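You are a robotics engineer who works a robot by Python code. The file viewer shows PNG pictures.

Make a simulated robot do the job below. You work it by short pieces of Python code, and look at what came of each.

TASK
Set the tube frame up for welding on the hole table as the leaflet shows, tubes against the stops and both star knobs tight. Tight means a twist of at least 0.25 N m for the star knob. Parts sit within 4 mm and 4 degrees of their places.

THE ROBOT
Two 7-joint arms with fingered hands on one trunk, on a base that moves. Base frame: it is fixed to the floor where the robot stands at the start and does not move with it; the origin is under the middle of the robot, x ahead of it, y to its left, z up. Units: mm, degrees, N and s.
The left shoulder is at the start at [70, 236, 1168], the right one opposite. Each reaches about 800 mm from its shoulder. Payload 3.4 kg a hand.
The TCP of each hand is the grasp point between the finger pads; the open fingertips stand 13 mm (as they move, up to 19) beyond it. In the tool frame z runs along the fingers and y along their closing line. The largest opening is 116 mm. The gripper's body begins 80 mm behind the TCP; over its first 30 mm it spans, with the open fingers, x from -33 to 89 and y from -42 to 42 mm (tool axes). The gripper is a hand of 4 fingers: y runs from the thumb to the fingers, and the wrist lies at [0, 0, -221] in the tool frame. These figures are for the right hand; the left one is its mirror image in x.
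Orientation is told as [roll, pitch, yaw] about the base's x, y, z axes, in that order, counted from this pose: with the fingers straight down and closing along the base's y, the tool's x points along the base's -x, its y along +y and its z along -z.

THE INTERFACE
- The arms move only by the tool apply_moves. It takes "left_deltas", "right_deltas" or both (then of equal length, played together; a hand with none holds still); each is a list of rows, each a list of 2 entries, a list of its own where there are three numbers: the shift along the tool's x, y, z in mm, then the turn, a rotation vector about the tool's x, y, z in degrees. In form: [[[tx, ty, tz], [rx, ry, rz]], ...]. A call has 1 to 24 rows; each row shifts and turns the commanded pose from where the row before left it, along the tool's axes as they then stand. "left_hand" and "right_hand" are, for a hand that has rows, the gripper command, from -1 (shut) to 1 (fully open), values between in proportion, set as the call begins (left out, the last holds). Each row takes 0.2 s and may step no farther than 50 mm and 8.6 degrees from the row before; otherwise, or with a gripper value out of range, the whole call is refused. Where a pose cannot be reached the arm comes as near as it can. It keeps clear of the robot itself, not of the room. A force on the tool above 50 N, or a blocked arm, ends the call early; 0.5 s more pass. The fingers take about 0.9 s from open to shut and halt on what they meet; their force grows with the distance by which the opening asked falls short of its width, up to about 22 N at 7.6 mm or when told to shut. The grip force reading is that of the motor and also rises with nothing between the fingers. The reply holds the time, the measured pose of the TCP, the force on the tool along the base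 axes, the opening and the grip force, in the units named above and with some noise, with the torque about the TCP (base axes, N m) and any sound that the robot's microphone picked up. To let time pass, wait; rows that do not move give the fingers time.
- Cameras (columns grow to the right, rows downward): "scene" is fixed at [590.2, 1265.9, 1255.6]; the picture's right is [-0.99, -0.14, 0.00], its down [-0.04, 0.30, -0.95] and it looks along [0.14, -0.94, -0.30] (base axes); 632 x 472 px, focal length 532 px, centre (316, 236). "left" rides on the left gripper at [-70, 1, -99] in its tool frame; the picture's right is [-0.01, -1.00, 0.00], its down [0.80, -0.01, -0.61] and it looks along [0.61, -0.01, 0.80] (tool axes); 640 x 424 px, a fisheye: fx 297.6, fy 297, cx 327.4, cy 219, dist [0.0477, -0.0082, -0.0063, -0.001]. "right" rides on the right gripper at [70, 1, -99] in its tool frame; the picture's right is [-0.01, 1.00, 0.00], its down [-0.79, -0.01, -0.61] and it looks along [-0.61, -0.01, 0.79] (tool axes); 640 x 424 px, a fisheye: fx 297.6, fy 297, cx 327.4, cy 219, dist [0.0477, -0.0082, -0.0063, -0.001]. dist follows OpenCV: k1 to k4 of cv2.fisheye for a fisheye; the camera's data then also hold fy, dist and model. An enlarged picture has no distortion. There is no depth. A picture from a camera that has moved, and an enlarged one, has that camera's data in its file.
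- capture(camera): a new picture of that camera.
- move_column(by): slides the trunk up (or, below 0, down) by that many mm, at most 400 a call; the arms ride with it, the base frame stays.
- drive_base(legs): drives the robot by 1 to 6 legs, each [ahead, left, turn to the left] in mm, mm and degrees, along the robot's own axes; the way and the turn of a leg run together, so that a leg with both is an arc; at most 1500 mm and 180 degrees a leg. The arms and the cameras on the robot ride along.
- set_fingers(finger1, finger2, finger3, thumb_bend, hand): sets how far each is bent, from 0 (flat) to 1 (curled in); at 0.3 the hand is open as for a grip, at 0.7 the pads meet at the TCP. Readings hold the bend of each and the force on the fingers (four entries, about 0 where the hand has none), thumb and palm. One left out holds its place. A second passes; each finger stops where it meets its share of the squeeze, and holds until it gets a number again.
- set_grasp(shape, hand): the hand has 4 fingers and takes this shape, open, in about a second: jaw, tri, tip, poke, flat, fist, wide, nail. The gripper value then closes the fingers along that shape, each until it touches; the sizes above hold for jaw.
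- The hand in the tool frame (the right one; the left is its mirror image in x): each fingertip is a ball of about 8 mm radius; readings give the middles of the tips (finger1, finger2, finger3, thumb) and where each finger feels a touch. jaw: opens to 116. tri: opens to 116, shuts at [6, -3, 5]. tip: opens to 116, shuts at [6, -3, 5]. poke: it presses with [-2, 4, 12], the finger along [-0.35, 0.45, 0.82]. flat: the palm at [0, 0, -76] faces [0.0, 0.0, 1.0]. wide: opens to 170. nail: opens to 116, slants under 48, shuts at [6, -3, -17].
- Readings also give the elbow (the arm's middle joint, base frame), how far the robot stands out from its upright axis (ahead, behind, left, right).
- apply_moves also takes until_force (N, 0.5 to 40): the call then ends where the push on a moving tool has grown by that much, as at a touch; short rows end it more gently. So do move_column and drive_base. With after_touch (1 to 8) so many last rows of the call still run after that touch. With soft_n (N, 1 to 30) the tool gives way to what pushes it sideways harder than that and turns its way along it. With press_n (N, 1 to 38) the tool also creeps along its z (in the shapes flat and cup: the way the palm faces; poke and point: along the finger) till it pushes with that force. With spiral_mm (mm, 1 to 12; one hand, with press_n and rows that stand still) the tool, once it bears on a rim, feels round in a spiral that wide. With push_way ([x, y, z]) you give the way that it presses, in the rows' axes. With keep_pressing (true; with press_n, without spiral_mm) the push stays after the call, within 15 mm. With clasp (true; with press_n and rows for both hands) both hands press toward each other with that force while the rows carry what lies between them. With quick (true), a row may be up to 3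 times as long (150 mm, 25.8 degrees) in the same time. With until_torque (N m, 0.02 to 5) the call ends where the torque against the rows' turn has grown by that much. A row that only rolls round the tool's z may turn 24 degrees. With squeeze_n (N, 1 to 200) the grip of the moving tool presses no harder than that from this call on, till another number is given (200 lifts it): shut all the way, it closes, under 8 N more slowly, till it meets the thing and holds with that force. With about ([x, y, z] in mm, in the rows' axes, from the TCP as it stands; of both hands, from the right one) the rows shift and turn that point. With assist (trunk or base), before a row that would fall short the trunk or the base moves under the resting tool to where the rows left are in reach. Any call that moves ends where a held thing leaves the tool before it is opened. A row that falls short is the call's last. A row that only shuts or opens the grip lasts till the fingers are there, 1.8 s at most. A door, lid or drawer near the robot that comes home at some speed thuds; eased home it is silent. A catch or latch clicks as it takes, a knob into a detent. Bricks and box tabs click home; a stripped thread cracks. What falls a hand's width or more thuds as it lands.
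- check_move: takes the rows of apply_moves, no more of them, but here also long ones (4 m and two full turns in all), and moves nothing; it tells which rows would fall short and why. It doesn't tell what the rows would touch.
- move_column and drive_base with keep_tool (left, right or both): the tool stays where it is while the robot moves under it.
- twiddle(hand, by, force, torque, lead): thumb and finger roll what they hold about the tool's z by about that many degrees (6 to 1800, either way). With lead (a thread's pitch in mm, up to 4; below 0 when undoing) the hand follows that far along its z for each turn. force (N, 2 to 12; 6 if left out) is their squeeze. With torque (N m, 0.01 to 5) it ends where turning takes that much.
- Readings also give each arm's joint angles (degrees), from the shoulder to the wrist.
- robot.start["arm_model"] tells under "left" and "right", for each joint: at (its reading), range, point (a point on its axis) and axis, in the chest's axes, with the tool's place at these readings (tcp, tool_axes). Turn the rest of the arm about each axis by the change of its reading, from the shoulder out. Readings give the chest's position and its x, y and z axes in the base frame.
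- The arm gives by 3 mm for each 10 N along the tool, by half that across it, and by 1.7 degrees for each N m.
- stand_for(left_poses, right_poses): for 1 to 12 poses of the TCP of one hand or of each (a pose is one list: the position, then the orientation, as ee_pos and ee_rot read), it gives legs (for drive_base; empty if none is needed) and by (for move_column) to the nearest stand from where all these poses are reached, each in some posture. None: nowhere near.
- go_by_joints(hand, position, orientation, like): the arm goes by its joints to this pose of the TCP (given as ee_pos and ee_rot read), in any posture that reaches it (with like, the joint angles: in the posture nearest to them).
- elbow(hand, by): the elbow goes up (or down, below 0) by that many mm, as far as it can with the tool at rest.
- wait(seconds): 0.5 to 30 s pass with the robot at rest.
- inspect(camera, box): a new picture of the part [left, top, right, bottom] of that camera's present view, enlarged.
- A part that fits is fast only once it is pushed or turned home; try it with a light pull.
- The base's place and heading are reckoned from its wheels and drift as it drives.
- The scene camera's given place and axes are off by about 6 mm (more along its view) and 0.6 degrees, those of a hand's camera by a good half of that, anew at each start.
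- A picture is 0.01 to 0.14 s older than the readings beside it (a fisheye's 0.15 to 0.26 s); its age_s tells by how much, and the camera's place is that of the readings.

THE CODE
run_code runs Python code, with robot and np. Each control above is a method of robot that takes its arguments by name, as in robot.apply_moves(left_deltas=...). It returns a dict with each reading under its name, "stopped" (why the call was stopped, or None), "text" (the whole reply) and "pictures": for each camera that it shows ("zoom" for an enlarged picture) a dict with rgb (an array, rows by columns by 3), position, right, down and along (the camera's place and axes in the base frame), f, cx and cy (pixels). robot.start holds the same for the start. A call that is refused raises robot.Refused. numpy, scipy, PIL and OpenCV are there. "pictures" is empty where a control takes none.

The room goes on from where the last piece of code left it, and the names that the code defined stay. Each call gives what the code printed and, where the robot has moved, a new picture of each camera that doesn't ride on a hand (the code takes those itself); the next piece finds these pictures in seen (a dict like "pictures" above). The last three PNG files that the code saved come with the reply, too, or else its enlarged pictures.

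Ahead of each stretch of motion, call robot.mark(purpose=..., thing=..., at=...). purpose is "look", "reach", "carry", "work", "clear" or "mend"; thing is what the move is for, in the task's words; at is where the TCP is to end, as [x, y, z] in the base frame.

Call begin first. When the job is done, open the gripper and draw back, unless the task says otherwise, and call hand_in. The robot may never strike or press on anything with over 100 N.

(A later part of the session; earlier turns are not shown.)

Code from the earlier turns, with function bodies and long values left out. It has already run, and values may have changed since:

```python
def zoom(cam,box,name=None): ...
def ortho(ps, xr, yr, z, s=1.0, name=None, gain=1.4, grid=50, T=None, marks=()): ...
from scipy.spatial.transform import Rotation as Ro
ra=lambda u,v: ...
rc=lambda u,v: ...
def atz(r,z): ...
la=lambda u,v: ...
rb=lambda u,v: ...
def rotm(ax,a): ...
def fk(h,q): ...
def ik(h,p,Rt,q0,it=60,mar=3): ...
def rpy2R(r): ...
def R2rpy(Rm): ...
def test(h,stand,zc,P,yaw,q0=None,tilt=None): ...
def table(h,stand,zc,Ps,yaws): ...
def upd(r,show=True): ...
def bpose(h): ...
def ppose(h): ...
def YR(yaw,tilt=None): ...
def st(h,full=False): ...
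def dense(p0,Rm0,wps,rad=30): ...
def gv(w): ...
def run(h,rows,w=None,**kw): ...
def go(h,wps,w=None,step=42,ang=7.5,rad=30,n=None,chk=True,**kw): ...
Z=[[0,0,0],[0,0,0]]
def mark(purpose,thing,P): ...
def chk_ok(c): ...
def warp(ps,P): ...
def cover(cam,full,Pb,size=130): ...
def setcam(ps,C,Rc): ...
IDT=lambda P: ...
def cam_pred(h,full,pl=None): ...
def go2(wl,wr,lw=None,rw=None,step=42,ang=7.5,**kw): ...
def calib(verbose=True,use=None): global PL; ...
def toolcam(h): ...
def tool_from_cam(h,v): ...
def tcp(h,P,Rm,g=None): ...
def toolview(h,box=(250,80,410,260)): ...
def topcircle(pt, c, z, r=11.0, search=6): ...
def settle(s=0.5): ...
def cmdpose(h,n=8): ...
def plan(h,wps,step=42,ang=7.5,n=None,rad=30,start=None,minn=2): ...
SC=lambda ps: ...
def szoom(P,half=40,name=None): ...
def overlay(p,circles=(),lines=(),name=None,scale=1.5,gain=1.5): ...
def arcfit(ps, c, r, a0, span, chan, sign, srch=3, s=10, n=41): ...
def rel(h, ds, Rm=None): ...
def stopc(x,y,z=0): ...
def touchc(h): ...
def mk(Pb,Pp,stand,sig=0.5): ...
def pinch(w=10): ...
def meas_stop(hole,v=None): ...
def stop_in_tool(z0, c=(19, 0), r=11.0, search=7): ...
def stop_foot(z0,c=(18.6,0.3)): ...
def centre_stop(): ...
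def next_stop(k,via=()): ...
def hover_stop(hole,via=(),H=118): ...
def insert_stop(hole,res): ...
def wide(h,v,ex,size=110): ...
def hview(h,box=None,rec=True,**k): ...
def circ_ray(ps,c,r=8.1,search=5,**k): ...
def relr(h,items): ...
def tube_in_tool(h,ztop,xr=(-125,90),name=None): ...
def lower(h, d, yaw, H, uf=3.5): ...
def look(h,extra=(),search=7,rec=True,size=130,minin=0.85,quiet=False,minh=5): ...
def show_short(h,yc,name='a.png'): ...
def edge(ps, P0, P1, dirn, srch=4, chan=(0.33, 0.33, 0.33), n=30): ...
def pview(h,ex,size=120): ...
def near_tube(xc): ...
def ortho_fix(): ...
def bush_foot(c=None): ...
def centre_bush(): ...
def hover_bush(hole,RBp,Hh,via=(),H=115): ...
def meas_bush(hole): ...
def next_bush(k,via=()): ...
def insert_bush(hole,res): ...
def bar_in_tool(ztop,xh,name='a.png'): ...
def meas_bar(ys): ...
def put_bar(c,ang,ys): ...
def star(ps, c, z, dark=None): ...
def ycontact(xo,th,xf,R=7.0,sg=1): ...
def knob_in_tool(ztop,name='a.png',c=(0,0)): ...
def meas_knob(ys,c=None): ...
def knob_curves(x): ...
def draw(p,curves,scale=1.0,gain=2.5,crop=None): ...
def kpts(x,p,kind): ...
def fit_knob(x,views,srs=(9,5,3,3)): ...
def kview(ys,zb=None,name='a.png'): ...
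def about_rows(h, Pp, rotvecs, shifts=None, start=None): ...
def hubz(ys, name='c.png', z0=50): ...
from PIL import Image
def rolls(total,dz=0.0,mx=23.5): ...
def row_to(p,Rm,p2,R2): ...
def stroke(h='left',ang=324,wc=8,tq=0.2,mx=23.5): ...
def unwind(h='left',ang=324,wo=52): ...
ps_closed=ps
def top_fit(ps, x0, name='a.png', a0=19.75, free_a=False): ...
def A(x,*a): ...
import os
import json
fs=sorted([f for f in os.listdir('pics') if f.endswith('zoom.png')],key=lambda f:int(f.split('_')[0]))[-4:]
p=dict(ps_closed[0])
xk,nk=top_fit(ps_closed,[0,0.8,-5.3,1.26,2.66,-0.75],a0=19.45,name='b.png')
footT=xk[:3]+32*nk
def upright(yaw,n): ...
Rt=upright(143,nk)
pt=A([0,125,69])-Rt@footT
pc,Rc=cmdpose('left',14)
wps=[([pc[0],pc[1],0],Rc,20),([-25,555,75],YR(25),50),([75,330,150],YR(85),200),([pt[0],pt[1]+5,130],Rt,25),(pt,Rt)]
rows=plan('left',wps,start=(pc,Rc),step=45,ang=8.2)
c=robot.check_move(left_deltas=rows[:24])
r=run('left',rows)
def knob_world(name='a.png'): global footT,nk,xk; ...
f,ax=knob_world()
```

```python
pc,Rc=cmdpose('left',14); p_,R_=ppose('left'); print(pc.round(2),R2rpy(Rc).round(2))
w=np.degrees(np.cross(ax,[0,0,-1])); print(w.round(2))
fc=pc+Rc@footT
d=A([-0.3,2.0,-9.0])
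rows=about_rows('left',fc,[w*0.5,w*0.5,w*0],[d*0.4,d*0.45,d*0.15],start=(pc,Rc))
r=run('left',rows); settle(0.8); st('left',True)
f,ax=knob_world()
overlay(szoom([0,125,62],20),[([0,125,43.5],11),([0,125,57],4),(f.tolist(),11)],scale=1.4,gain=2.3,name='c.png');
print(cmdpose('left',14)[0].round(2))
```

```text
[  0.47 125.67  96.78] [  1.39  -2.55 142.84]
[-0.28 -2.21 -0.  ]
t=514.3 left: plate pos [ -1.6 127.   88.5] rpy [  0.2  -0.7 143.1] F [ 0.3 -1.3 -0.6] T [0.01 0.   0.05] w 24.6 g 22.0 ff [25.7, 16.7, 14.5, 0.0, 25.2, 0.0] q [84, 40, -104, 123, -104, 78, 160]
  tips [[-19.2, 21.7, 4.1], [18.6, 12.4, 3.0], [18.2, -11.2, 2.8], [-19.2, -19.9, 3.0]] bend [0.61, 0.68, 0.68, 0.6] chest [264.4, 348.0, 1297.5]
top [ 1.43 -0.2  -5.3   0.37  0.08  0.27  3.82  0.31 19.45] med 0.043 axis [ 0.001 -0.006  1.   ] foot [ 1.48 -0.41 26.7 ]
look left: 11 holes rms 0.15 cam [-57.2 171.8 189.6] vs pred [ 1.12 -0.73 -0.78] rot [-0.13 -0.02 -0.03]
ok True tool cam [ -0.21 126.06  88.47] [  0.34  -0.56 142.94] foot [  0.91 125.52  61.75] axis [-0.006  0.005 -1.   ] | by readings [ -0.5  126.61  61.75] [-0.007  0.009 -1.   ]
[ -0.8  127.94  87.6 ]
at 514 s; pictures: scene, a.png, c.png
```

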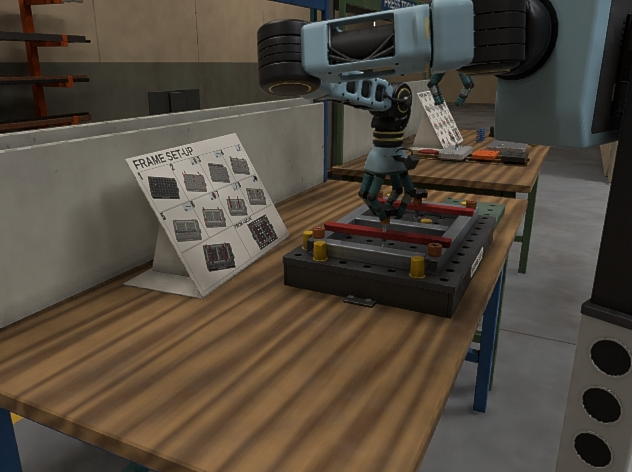

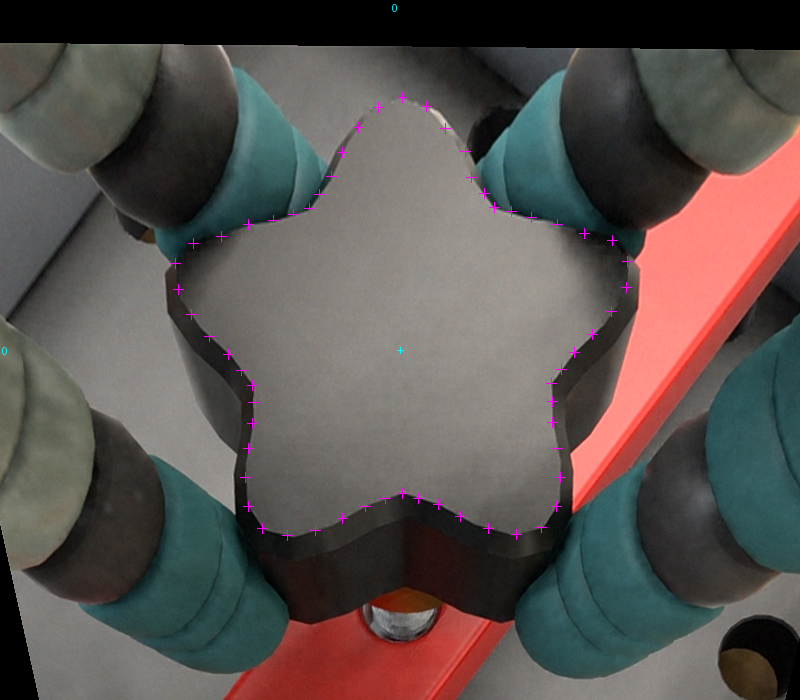

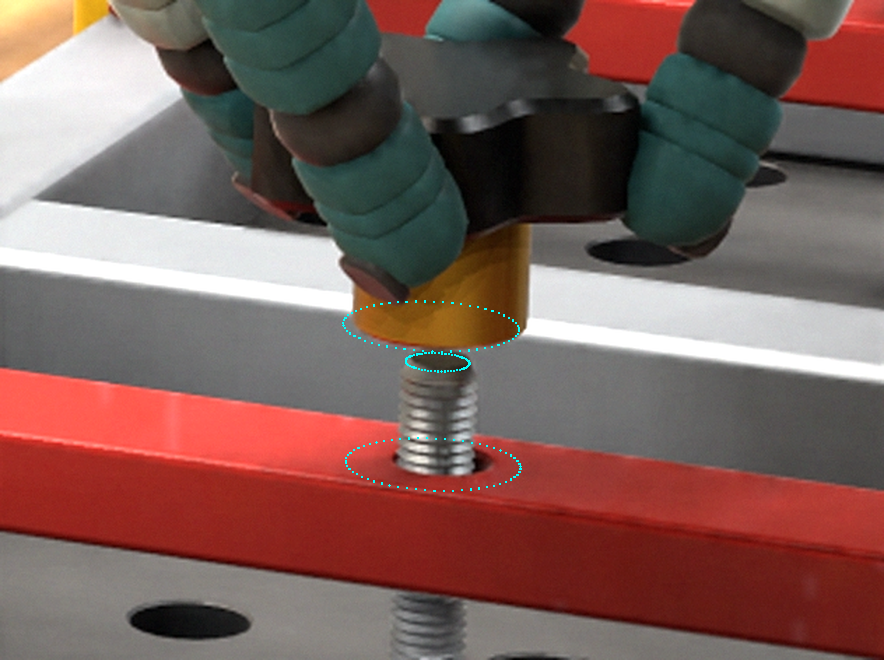

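```python
rows=rel('left',[[0.1,-0.6,-3],[0,0,-3],[0,0,-2],[0,0,-1.5],[0,0,-1.5],[0,0,-1]])
r=run('left',rows,until_force=4); print(r['stopped']); st('left',True)
fz=(ppose('left')[0]+ppose('left')[1]@footT); print(fz.round(2))
overlay(szoom([0,125,62],20),[([0,125,43.5],11),([0,125,fz[2]],11)],scale=1.4,gain=2.3,name='c.png');
```

```text
STOPPED: stopped in row 6 (left hand): the force on the tool changed by as much as was asked; the commanded pose now lies on the row's line, as far along as the tool got
stopped in row 6 (left hand): the force on the tool changed by as much as was asked; the commanded pose now lies on the row's line, as far along as the tool got
t=516.2 left: plate pos [ -0.9 126.3  76.5] rpy [  0.2  -0.7 143.1] F [ 0.9 -2.8 -1.1] T [-0.04  0.03  0.01] w 25.0 g 21.9 ff [25.5, 18.4, 15.7, 0.0, 26.5, 0.0] q [82, 40, -105, 122, -105, 76, 160]
  tips [[-19.2, 21.7, 4.1], [18.6, 12.4, 3.0], [18.2, -11.2, 2.8], [-19.2, -19.9, 3.0]] bend [0.61, 0.68, 0.68, 0.6] chest [263.9, 346.7, 1296.4]
[  0.22 125.88  49.75]
at 516 s; pictures: scene, c.png
```

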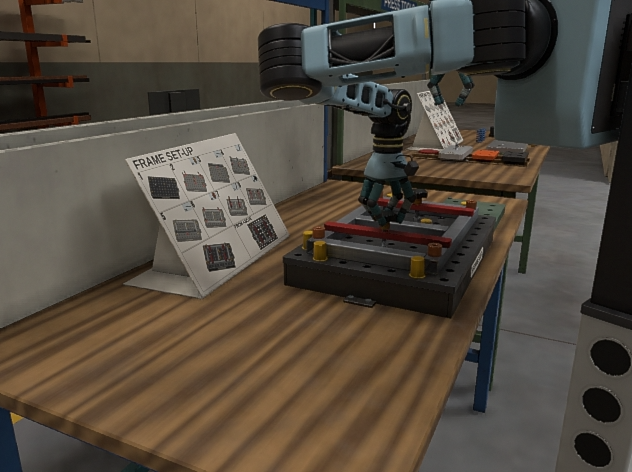

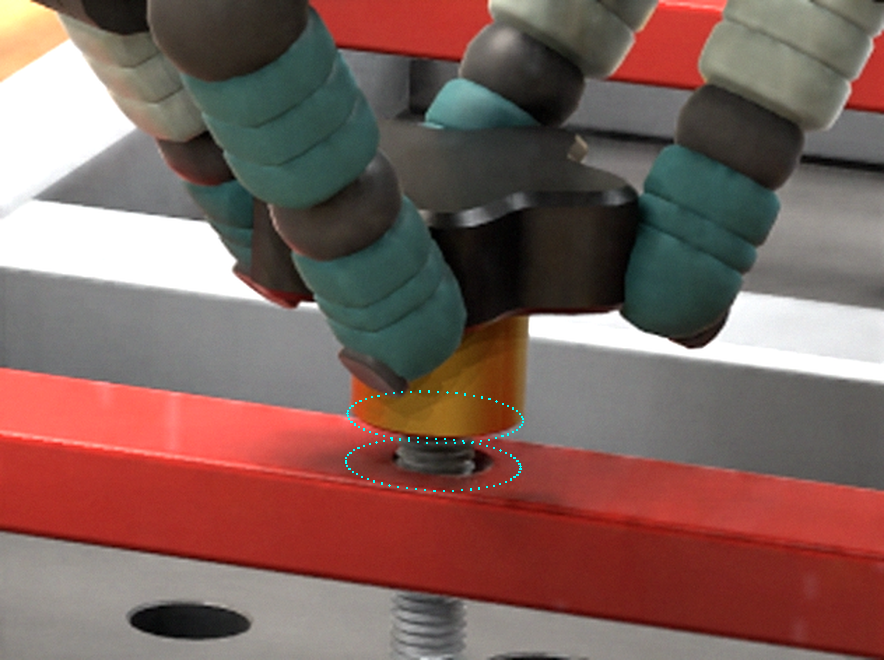

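```python
pc,Rc=cmdpose('left',14); fc=pc+Rc@A([1.1,-0.3,26.7]); print(pc.round(2),R2rpy(Rc).round(2),fc.round(2))
p0=szoom([0,125,55],17)
rots=[[0,0,-3]]+[[0,0,-321/39]]*39
sh=[[0.1,-0.45,0]]+[[0,0,0]]*39
rows=about_rows('left',fc,rots,sh,start=(pc,Rc))
mark('work','star knob',[0,125,75.5])
c=robot.check_move(left_deltas=rows[:24]); assert chk_ok(c)
r=upd(robot.apply_moves(left_deltas=rows[:20],press_n=3,until_torque=0.2)); print(r['stopped']); st('left',True)
p1=szoom([0,125,55],17)
if not r['stopped']:
    r=upd(robot.apply_moves(left_deltas=rows[20:],press_n=3,until_torque=0.2)); print(r['stopped']); st('left',True)
p2=szoom([0,125,55],17)
Image.fromarray(np.clip(np.hstack([p['rgb'][:,150:480] for p in (p0,p1,p2)])*2.0,0,255).astype(np.uint8)).resize((1485,708),Image.LANCZOS).save('c.png')
```

```text
[ -0.8  127.36  76.79] [  0.27  -0.7  142.88] [-8.0000e-02  1.2703e+02  5.0080e+01]
None
t=520.9 left: plate pos [ -0.8 125.7  76.3] rpy [  0.2  -0.6 -16.3] F [ 1.8 -3.1  1.8] T [-0.05  0.08  0.06] w 24.6 g 22.4 ff [25.9, 17.3, 17.1, 0.1, 28.9, 0.0] q [89, 37, -112, 122, -104, 72, 3]
  tips [[-18.3, 19.7, 4.0], [18.6, 12.4, 3.0], [18.2, -11.2, 2.8], [-19.2, -19.9, 3.0]] bend [0.62, 0.68, 0.68, 0.6] chest [263.9, 346.7, 1296.4]
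None
t=525.5 left: plate pos [ -2.5 126.   73.6] rpy [  0.2  -0.3 179.1] F [-0.2 -2.6  0.1] T [-0.02 -0.07  0.06] w 25.4 g 21.6 ff [26.2, 19.0, 16.8, 0.0, 27.6, 0.1] q [96, 35, -119, 122, -100, 66, -161]
  tips [[-18.9, 20.4, 2.6], [18.6, 12.4, 3.0], [18.2, -11.2, 2.8], [-19.2, -19.9, 3.0]] bend [0.61, 0.68, 0.69, 0.6] chest [263.7, 347.0, 1296.4]
at 526 s; pictures: scene, c.png
```

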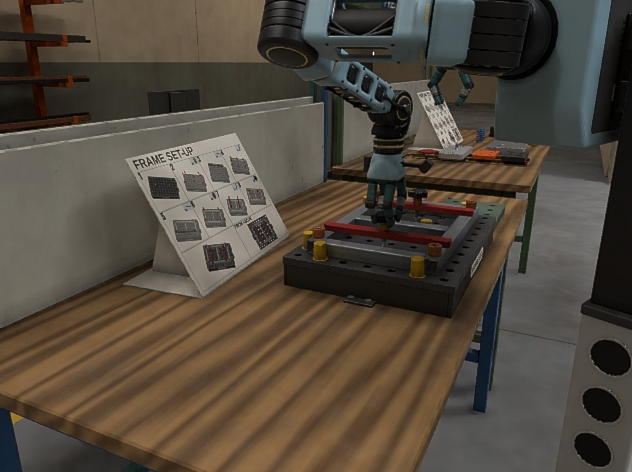

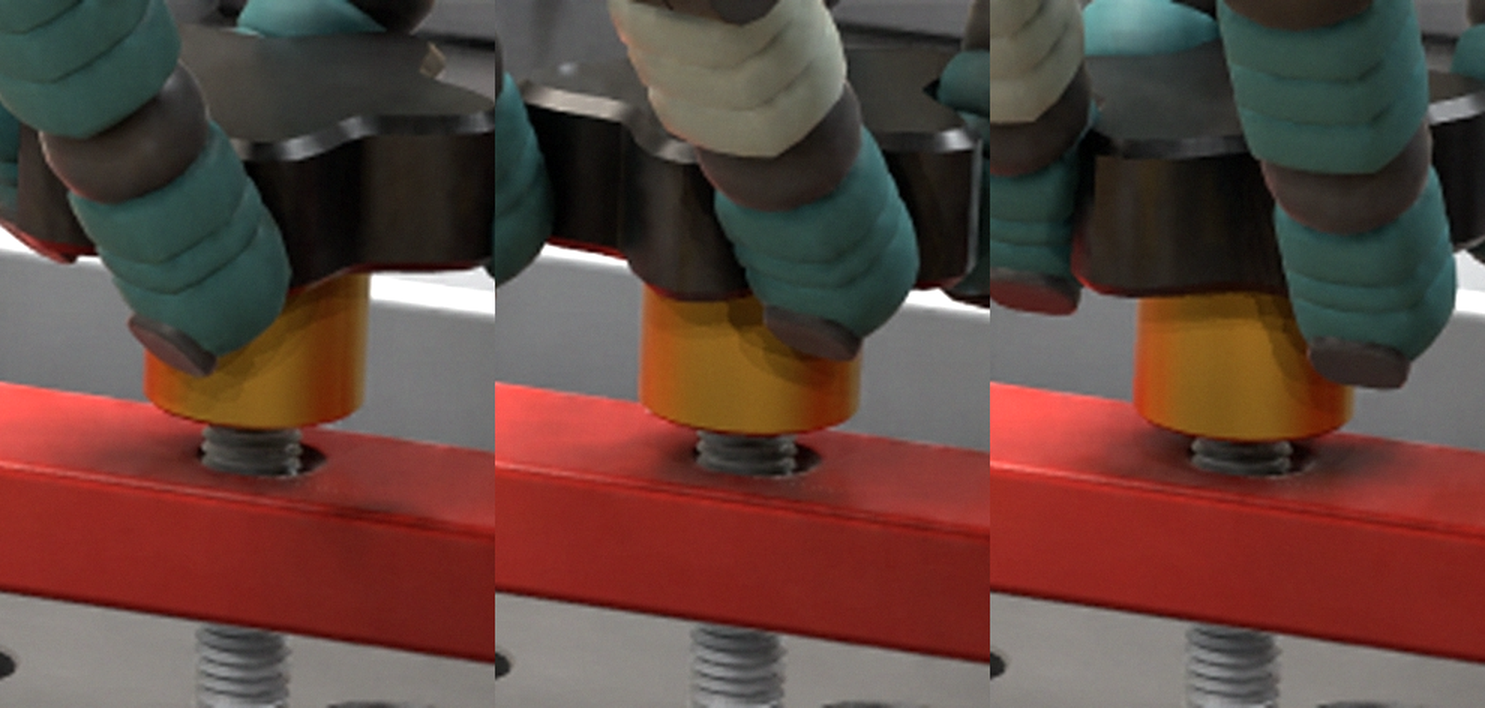

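```python
pc,Rc=cmdpose('left',14); y0=R2rpy(Rc)[2]; print(pc.round(2),R2rpy(Rc).round(2))
AX=A([0.1,126.1]); zc=78.3
back=[Z,row_to(pc,Rc,[AX[0],AX[1],zc],YR(y0+8))]+rolls(-(324-8))
c=robot.check_move(left_deltas=back); assert chk_ok(c), c['text']
mark('work','star knob',[AX[0],AX[1],73])
r=upd(robot.apply_moves(left_deltas=back,left_hand=gv(52))); print(r['stopped']); st('left')
for i in range(3):
    if r['stopped']: break
    r=stroke()
    F=A(r['left_force'])
    if r['stopped'] or i==2 or np.hypot(*F[:2])>8: break
    r=unwind()
overlay(szoom([0,125,55],17),[([0,125,43.5],11),([0,125,45.25],11)],scale=1.4,gain=2.3,name='c.png');
```

```text
[ -1.12 126.43  73.82] [  0.27  -0.61 179.06]
None
t=530.2 left: plate pos [ -0.5 125.9  78. ] rpy [-1.000e-01  0.000e+00  1.429e+02] F [ 0.2 -0.2 -0.4] T [ 0.03 -0.   -0.02] w 51.8 g 0.1 ff [0.1, 0.0, 0.0, 0.1, 0.0, 0.1] q [75, 40, -97, 122, -109, 82, 159]
turn None
t=534.2 left: plate pos [ -1.3 125.3  76.7] rpy [1.00e-01 3.00e-01 1.79e+02] F [-0.8 -1.6  0.6] T [ 0.03 -0.06  0.05] w 16.7 g 17.0 ff [16.8, 20.2, 19.7, 0.0, 18.2, 0.0] q [96, 35, -119, 122, -101, 66, -161]
  tips [[-18.8, 12.0, 3.6], [18.8, 20.0, 4.5], [18.3, -22.2, 5.6], [-18.9, -10.7, 3.2]] bend [0.67, 0.61, 0.6, 0.66] chest [265.6, 346.1, 1299.2]
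back None
t=538.9 left: plate pos [ -0.5 125.5  77.6] rpy [ 0.000e+00 -1.000e-01  1.432e+02] F [-0.3  0.4  0.1] T [ 0.   -0.01  0.02] w 51.9 g 0.0 ff [0.1, 0.0, 0.0, 0.0, 0.0, 0.1] q [75, 40, -97, 122, -109, 82, 159]
turn None
t=543.1 left: plate pos [ -0.7 126.4  75.5] rpy [2.000e-01 1.000e-01 1.792e+02] F [-1.7  0.6 -0.5] T [-0.04  0.02  0.04] w 25.1 g 22.1 ff [24.6, 16.0, 12.6, 0.1, 21.7, 0.0] q [96, 35, -119, 122, -101, 66, -161]
  tips [[-19.3, 23.0, 4.1], [18.9, 12.3, 1.8], [19.4, -12.1, 2.3], [-17.7, -20.4, 4.2]] bend [0.6, 0.68, 0.69, 0.61] chest [265.0, 347.0, 1300.1]
back None
t=547.6 left: plate pos [  0.  124.1  75.1] rpy [ -0.2   0.  143.1] F [0.4 0.  0.7] T [0.   0.02 0.01] w 51.9 g 0.1 ff [0.0, 0.1, 0.1, 0.0, 0.1, 0.1] q [75, 40, -97, 122, -110, 82, 159]
turn None
t=551.8 left: plate pos [ -0.6 124.8  73.1] rpy [ 0.00e+00 -1.00e-01  1.79e+02] F [ 0.6 -3.  -0.2] T [ 0.04 -0.15  0.02] w 23.6 g 20.7 ff [16.1, 19.5, 21.5, 0.1, 14.0, 0.1] q [97, 35, -120, 122, -100, 65, -161]
  tips [[-18.9, 12.2, 2.7], [18.7, 21.3, 4.2], [18.8, -22.0, 4.4], [-18.7, -12.0, 0.9]] bend [0.68, 0.61, 0.61, 0.64] chest [265.9, 345.8, 1294.1]
at 552 s; pictures: scene, c.png
```

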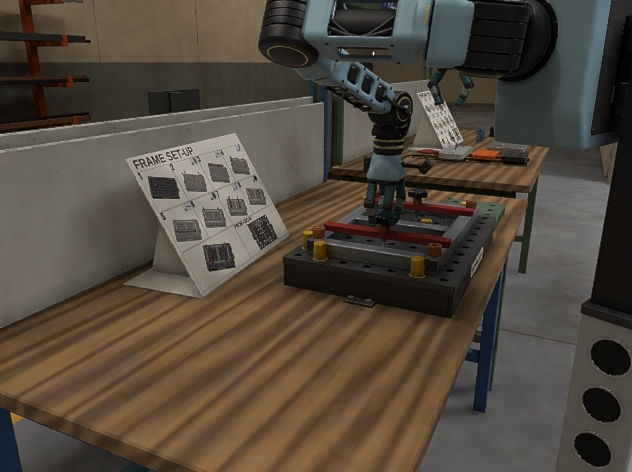

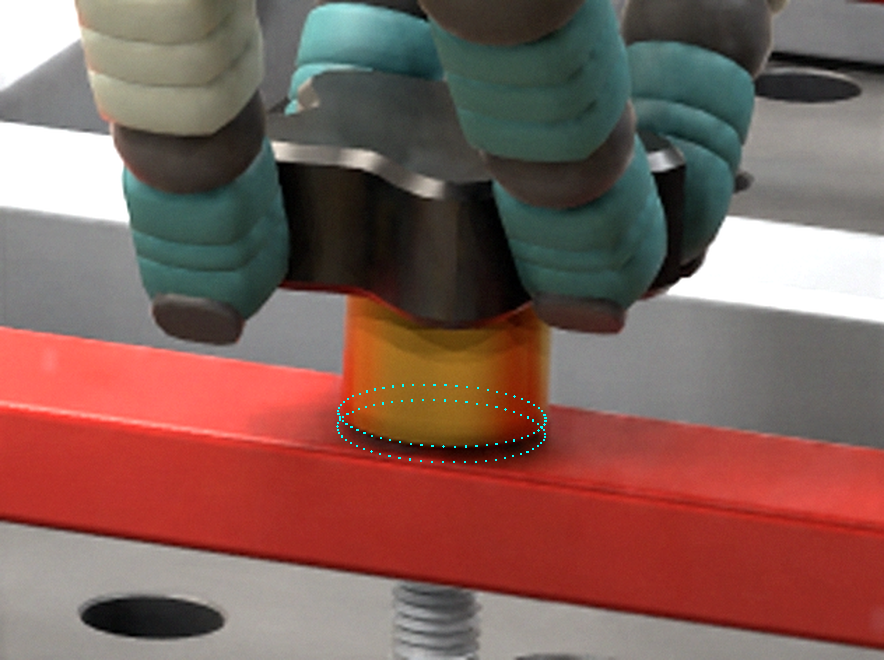

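```python
r=unwind()
assert not r['stopped']
rows=[Z]+rolls(141,0.59)+[[[0,0,0.02],[0,0,a]] for a in [14,10,8]+[5]*14]
print(len(rows),sum(x[1][2] for x in rows))
r=upd(robot.apply_moves(left_deltas=rows,left_hand=gv(8),until_torque=0.45)); print(r['stopped']); st('left',True)
tz=A(r['left_torque'])[2]
if not r['stopped'] and tz<0.5:
    r=upd(robot.apply_moves(left_deltas=[[[0,0,0.01],[0,0,3.3]]]*24,until_torque=max(0.1,0.5-tz))); print(r['stopped']); st('left',True)
print(r['text'][-250:])
overlay(szoom([0,125,55],17),[([0,125,43.5],11)],scale=1.4,gain=2.3,name='c.png');
```

```text
back None
t=556.3 left: plate pos [ -0.3 126.2  74. ] rpy [  0.   -0.2 143.2] F [-1.1  0.7  0.3] T [-0.03  0.02  0.02] w 52.8 g 0.1 ff [0.0, 0.1, 0.0, 0.0, 0.1, 0.0] q [74, 40, -97, 121, -110, 82, 159]
24 243.0
STOPPED: stopped in row 24 (left hand): the torque grew by the amount asked; the commanded pose is now the measured one
stopped in row 24 (left hand): the torque grew by the amount asked; the commanded pose is now the measured one
t=562.7 left: plate pos [ -1.  124.1  71.2] rpy [ -0.1  -0.1 -94.1] F [-0.7 -2.   0.3] T [-0.04 -0.02  0.21] w 22.4 g 22.0 ff [18.3, 17.4, 16.4, 0.0, 20.1, 0.0] q [90, 36, -114, 121, -103, 69, -75]
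  tips [[-18.9, 19.8, 3.8], [19.6, 8.3, 1.1], [18.8, -10.0, 2.0], [-20.0, -16.7, 3.1]] bend [0.62, 0.7, 0.69, 0.62] chest [265.2, 347.6, 1299.4]
6.0, 520.0]
chest position: [265.2, 347.6, 1299.4]
chest axes: [[0.7909, -0.612, -0.0029], [0.612, 0.7909, 0.0013], [0.0015, -0.0028, 1.0]]
stopped in row 24 (left hand): the torque grew by the amount asked; the commanded pose is now the measured one
at 563 s; pictures: scene, c.png
```

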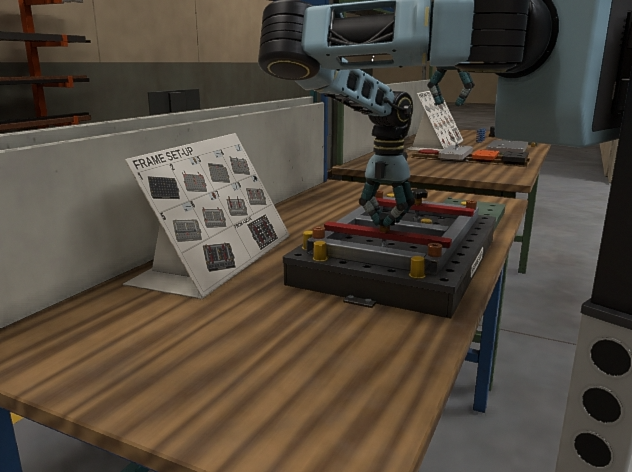

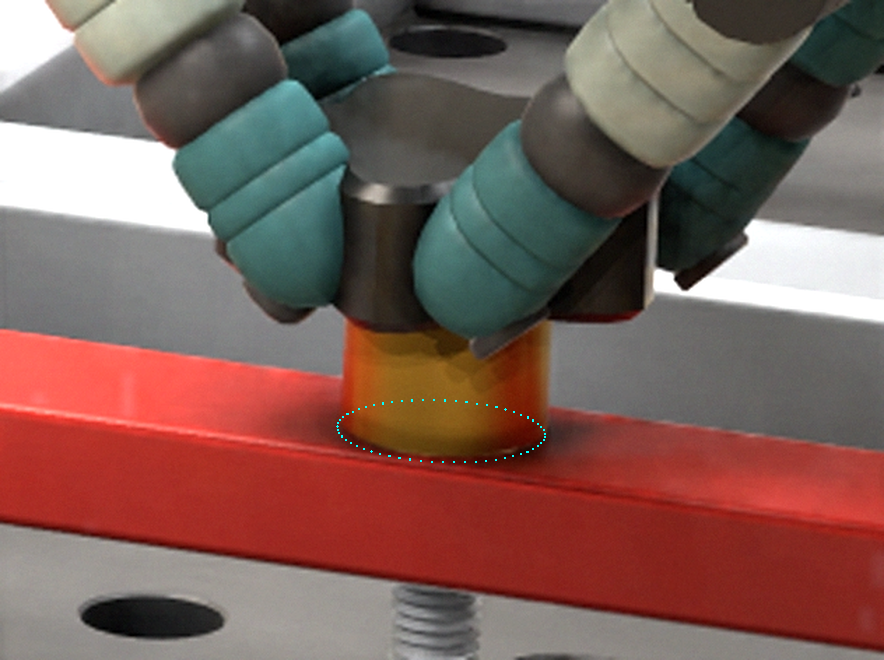

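```python
r=upd(robot.apply_moves(left_deltas=[[[0,0,0],[0,0,1.5]]]*10,until_torque=0.42)); print(r['stopped']); st('left',True)
r=settle(0.5); st('left'); print(r['text'][-160:])
```

```text
STOPPED: stopped in row 9 (left hand): the torque grew by the amount asked; the commanded pose is now the measured one
stopped in row 9 (left hand): the torque grew by the amount asked; the commanded pose is now the measured one
t=565.6 left: plate pos [ -1.6 124.4  71.2] rpy [   0.     0.2 -102.5] F [-0.6 -2.8  0.4] T [-0.05 -0.01  0.39] w 22.5 g 21.5 ff [19.4, 21.3, 17.1, 0.1, 22.0, 0.0] q [91, 36, -115, 121, -103, 69, -83]
  tips [[-18.8, 20.5, 4.0], [18.7, 9.2, 1.5], [18.8, -10.0, 2.0], [-19.3, -16.7, 3.4]] bend [0.61, 0.7, 0.69, 0.62] chest [265.1, 347.5, 1299.3]
t=566.1 left: plate pos [ -1.9 124.3  72.7] rpy [ 1.000e-01  1.000e-01 -1.026e+02] F [-0.3 -3.2  0.9] T [-0.07 -0.07  0.37] w 22.6 g 21.9 ff [19.6, 21.4, 17.5, 0.0, 21.5, 0.1] q [91, 36, -115, 121, -103, 69, -83]
ut: [589.0, 263.0, 445.0, 520.0]
chest position: [265.2, 347.6, 1299.3]
chest axes: [[0.7908, -0.612, -0.0029], [0.612, 0.7908, 0.0013], [0.0015, -0.0028, 1.0]]
at 566 s; pictures: scene
```

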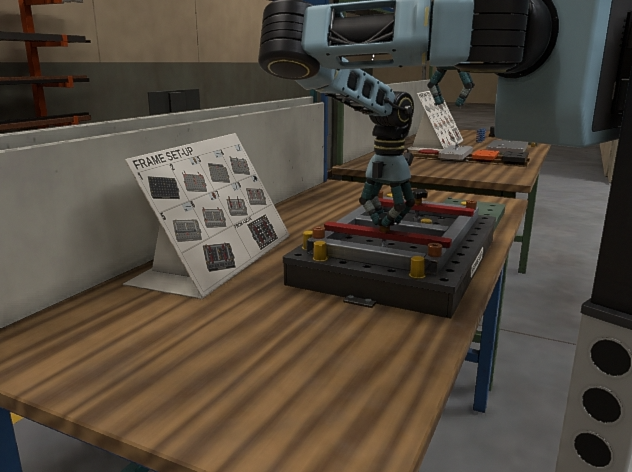

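```python
pc,Rc=cmdpose('left',14)
mark('clear','star knob',[pc[0],pc[1],pc[2]+160])
rows=[Z]+rel('left',[[0,0,z] for z in (15,35,45,40,20,5)])
c=robot.check_move(left_deltas=rows); print(c['text'][:120]); assert chk_ok(c)
r=upd(robot.apply_moves(left_deltas=rows,left_hand=gv(80))); print(r['stopped']); st('left'); st('right')
settle(0.7)
vl=look('left',rec=False); vr=look('right',rec=False)
mk=[(x,ys+d) for x in(-135,135) for ys in(-125,125) for d in (-12.5,12.5)]
_=ortho(vl['ps'],(-190,190),(-280,280),43.5,2.2,'a.png',gain=1.8,grid=50,marks=mk)
_=ortho(vr['ps'],(-190,190),(-280,280),43.5,2.2,'b.png',gain=1.8,grid=50,marks=mk)
overlay(szoom([0,0,30],90),[],scale=1.6,gain=1.8,name='c.png');
```

```text
every row is in reach
left fingertips at the last pose, as now bent (base frame): [[608.0, 186.0, 1110.0], [616.0, 225.0
None
t=568.8 left: plate pos [ -1.8 125.4 231.8] rpy [-1.000e-01  2.000e-01 -1.032e+02] F [ 0.1  0.  -0.4] T [-0.05 -0.02  0.01] w 79.0 g 0.1 ff [0.1, 0.0, 0.1, 0.0, 0.0, 0.0] q [108, 41, -99, 126, -78, 84, -87]
t=568.8 right: plate pos [ -10.9 -350.5  281.3] rpy [-0.1 -0.1 90.2] F [-0.7  0.4  0.4] T [-0.02 -0.05  0.02] w 39.1 g 0.1 ff [0.0, 0.1, 0.1, 0.0, 0.0, 0.0] q [88, 57, -71, 84, -93, 106, 4]
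look left: 7 holes rms 0.03 cam [-19.4  53.8 332.4] vs pred [ 1.39 -1.76  0.22] rot [-0.09 -0.05 -0.  ]
look right: 10 holes rms 0.01 cam [ -11.9 -417.8  378.7] vs pred [1.4  0.39 0.12] rot [-0.01  0.02 -0.07]
at 569 s; pictures: scene, a.png, b.png, c.png
```

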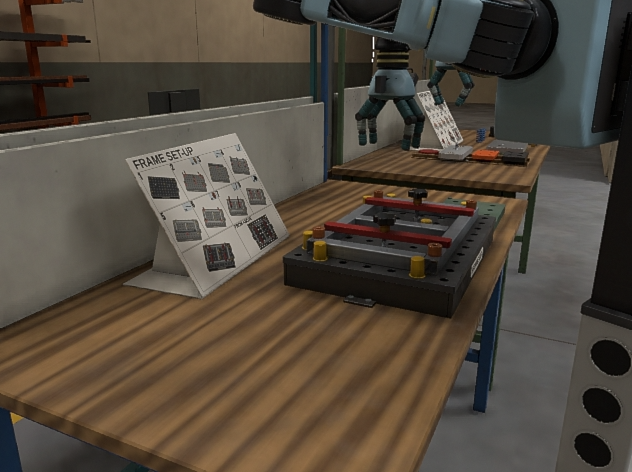

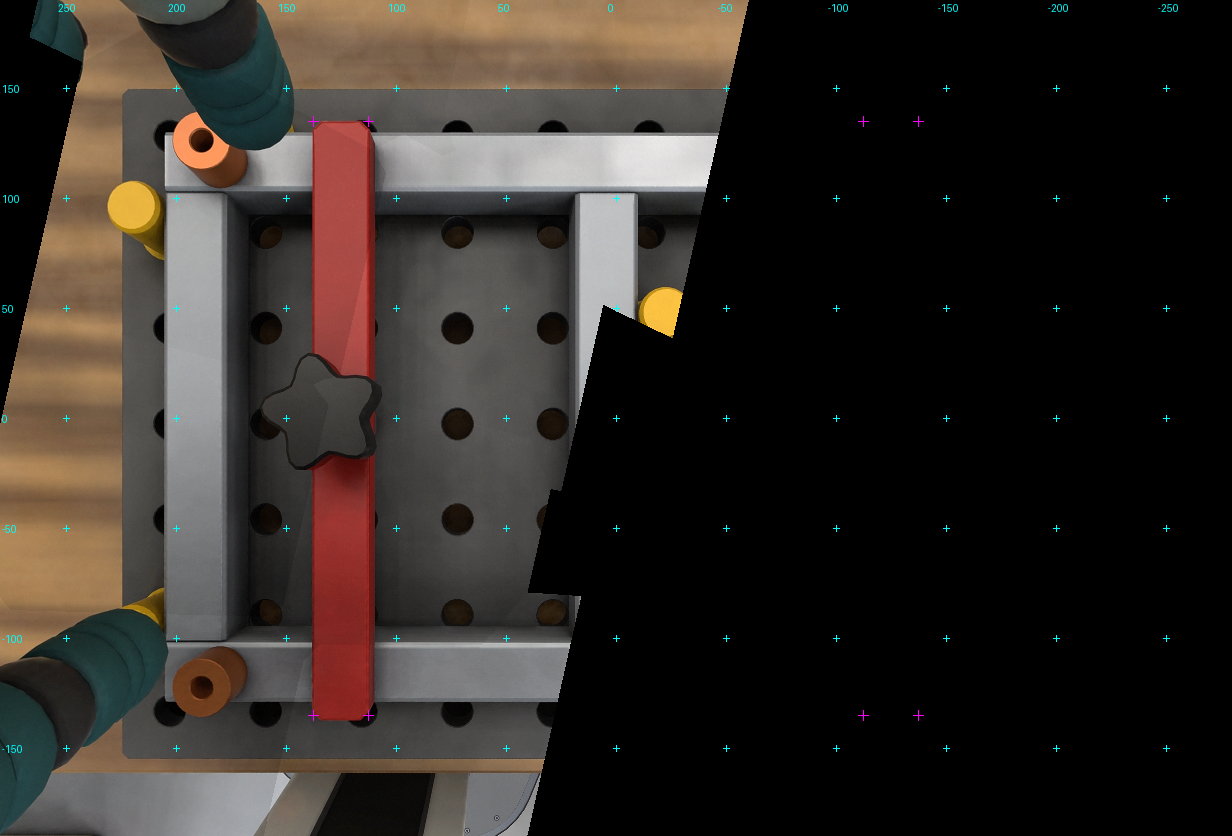

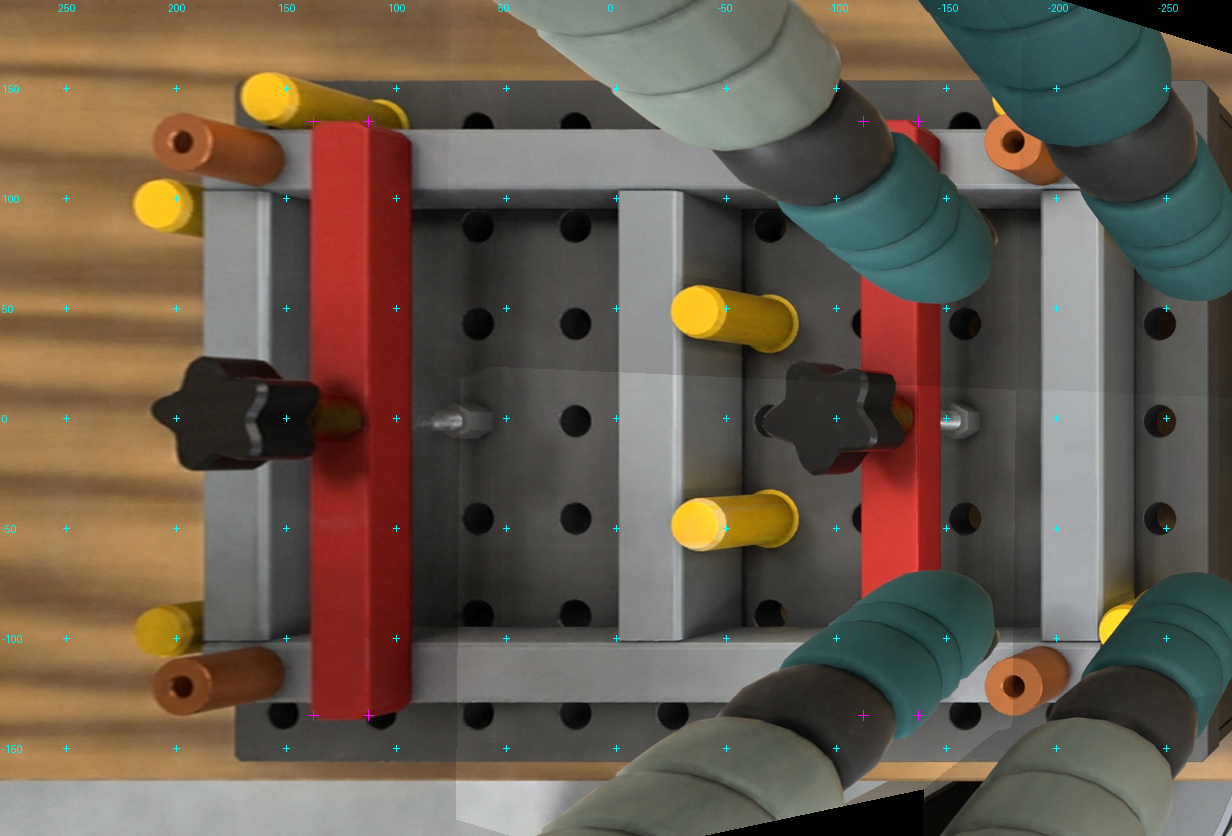

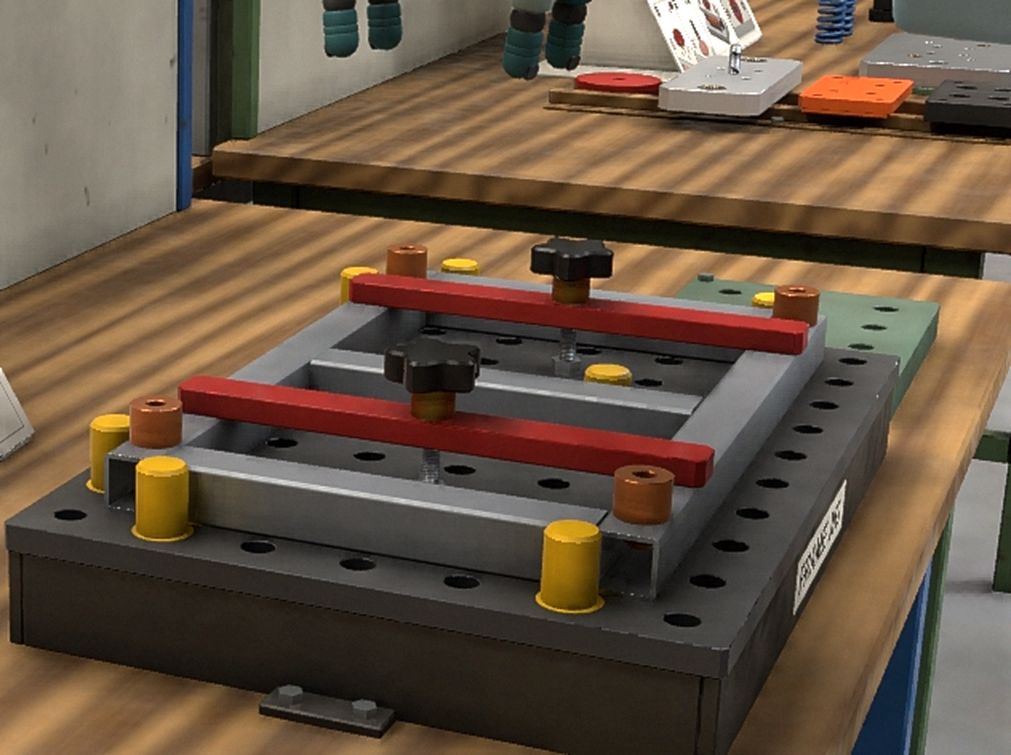

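```python
_=ortho(vl['ps'],(-170,180),(-60,250),30,3.0,'a.png',gain=1.8,grid=50)
_=ortho(vr['ps'],(-170,180),(-260,260),30,2.4,'b.png',gain=1.8,grid=50)
z=zoom('scene',[120,125,295,305]); Image.fromarray(np.clip(z['rgb']*1.3,0,255).astype(np.uint8)).resize((int(z['rgb'].shape[1]*2),int(z['rgb'].shape[0]*2)),Image.LANCZOS).save('c.png')
```

```text
at 569 s; pictures: a.png, b.png, c.png
```

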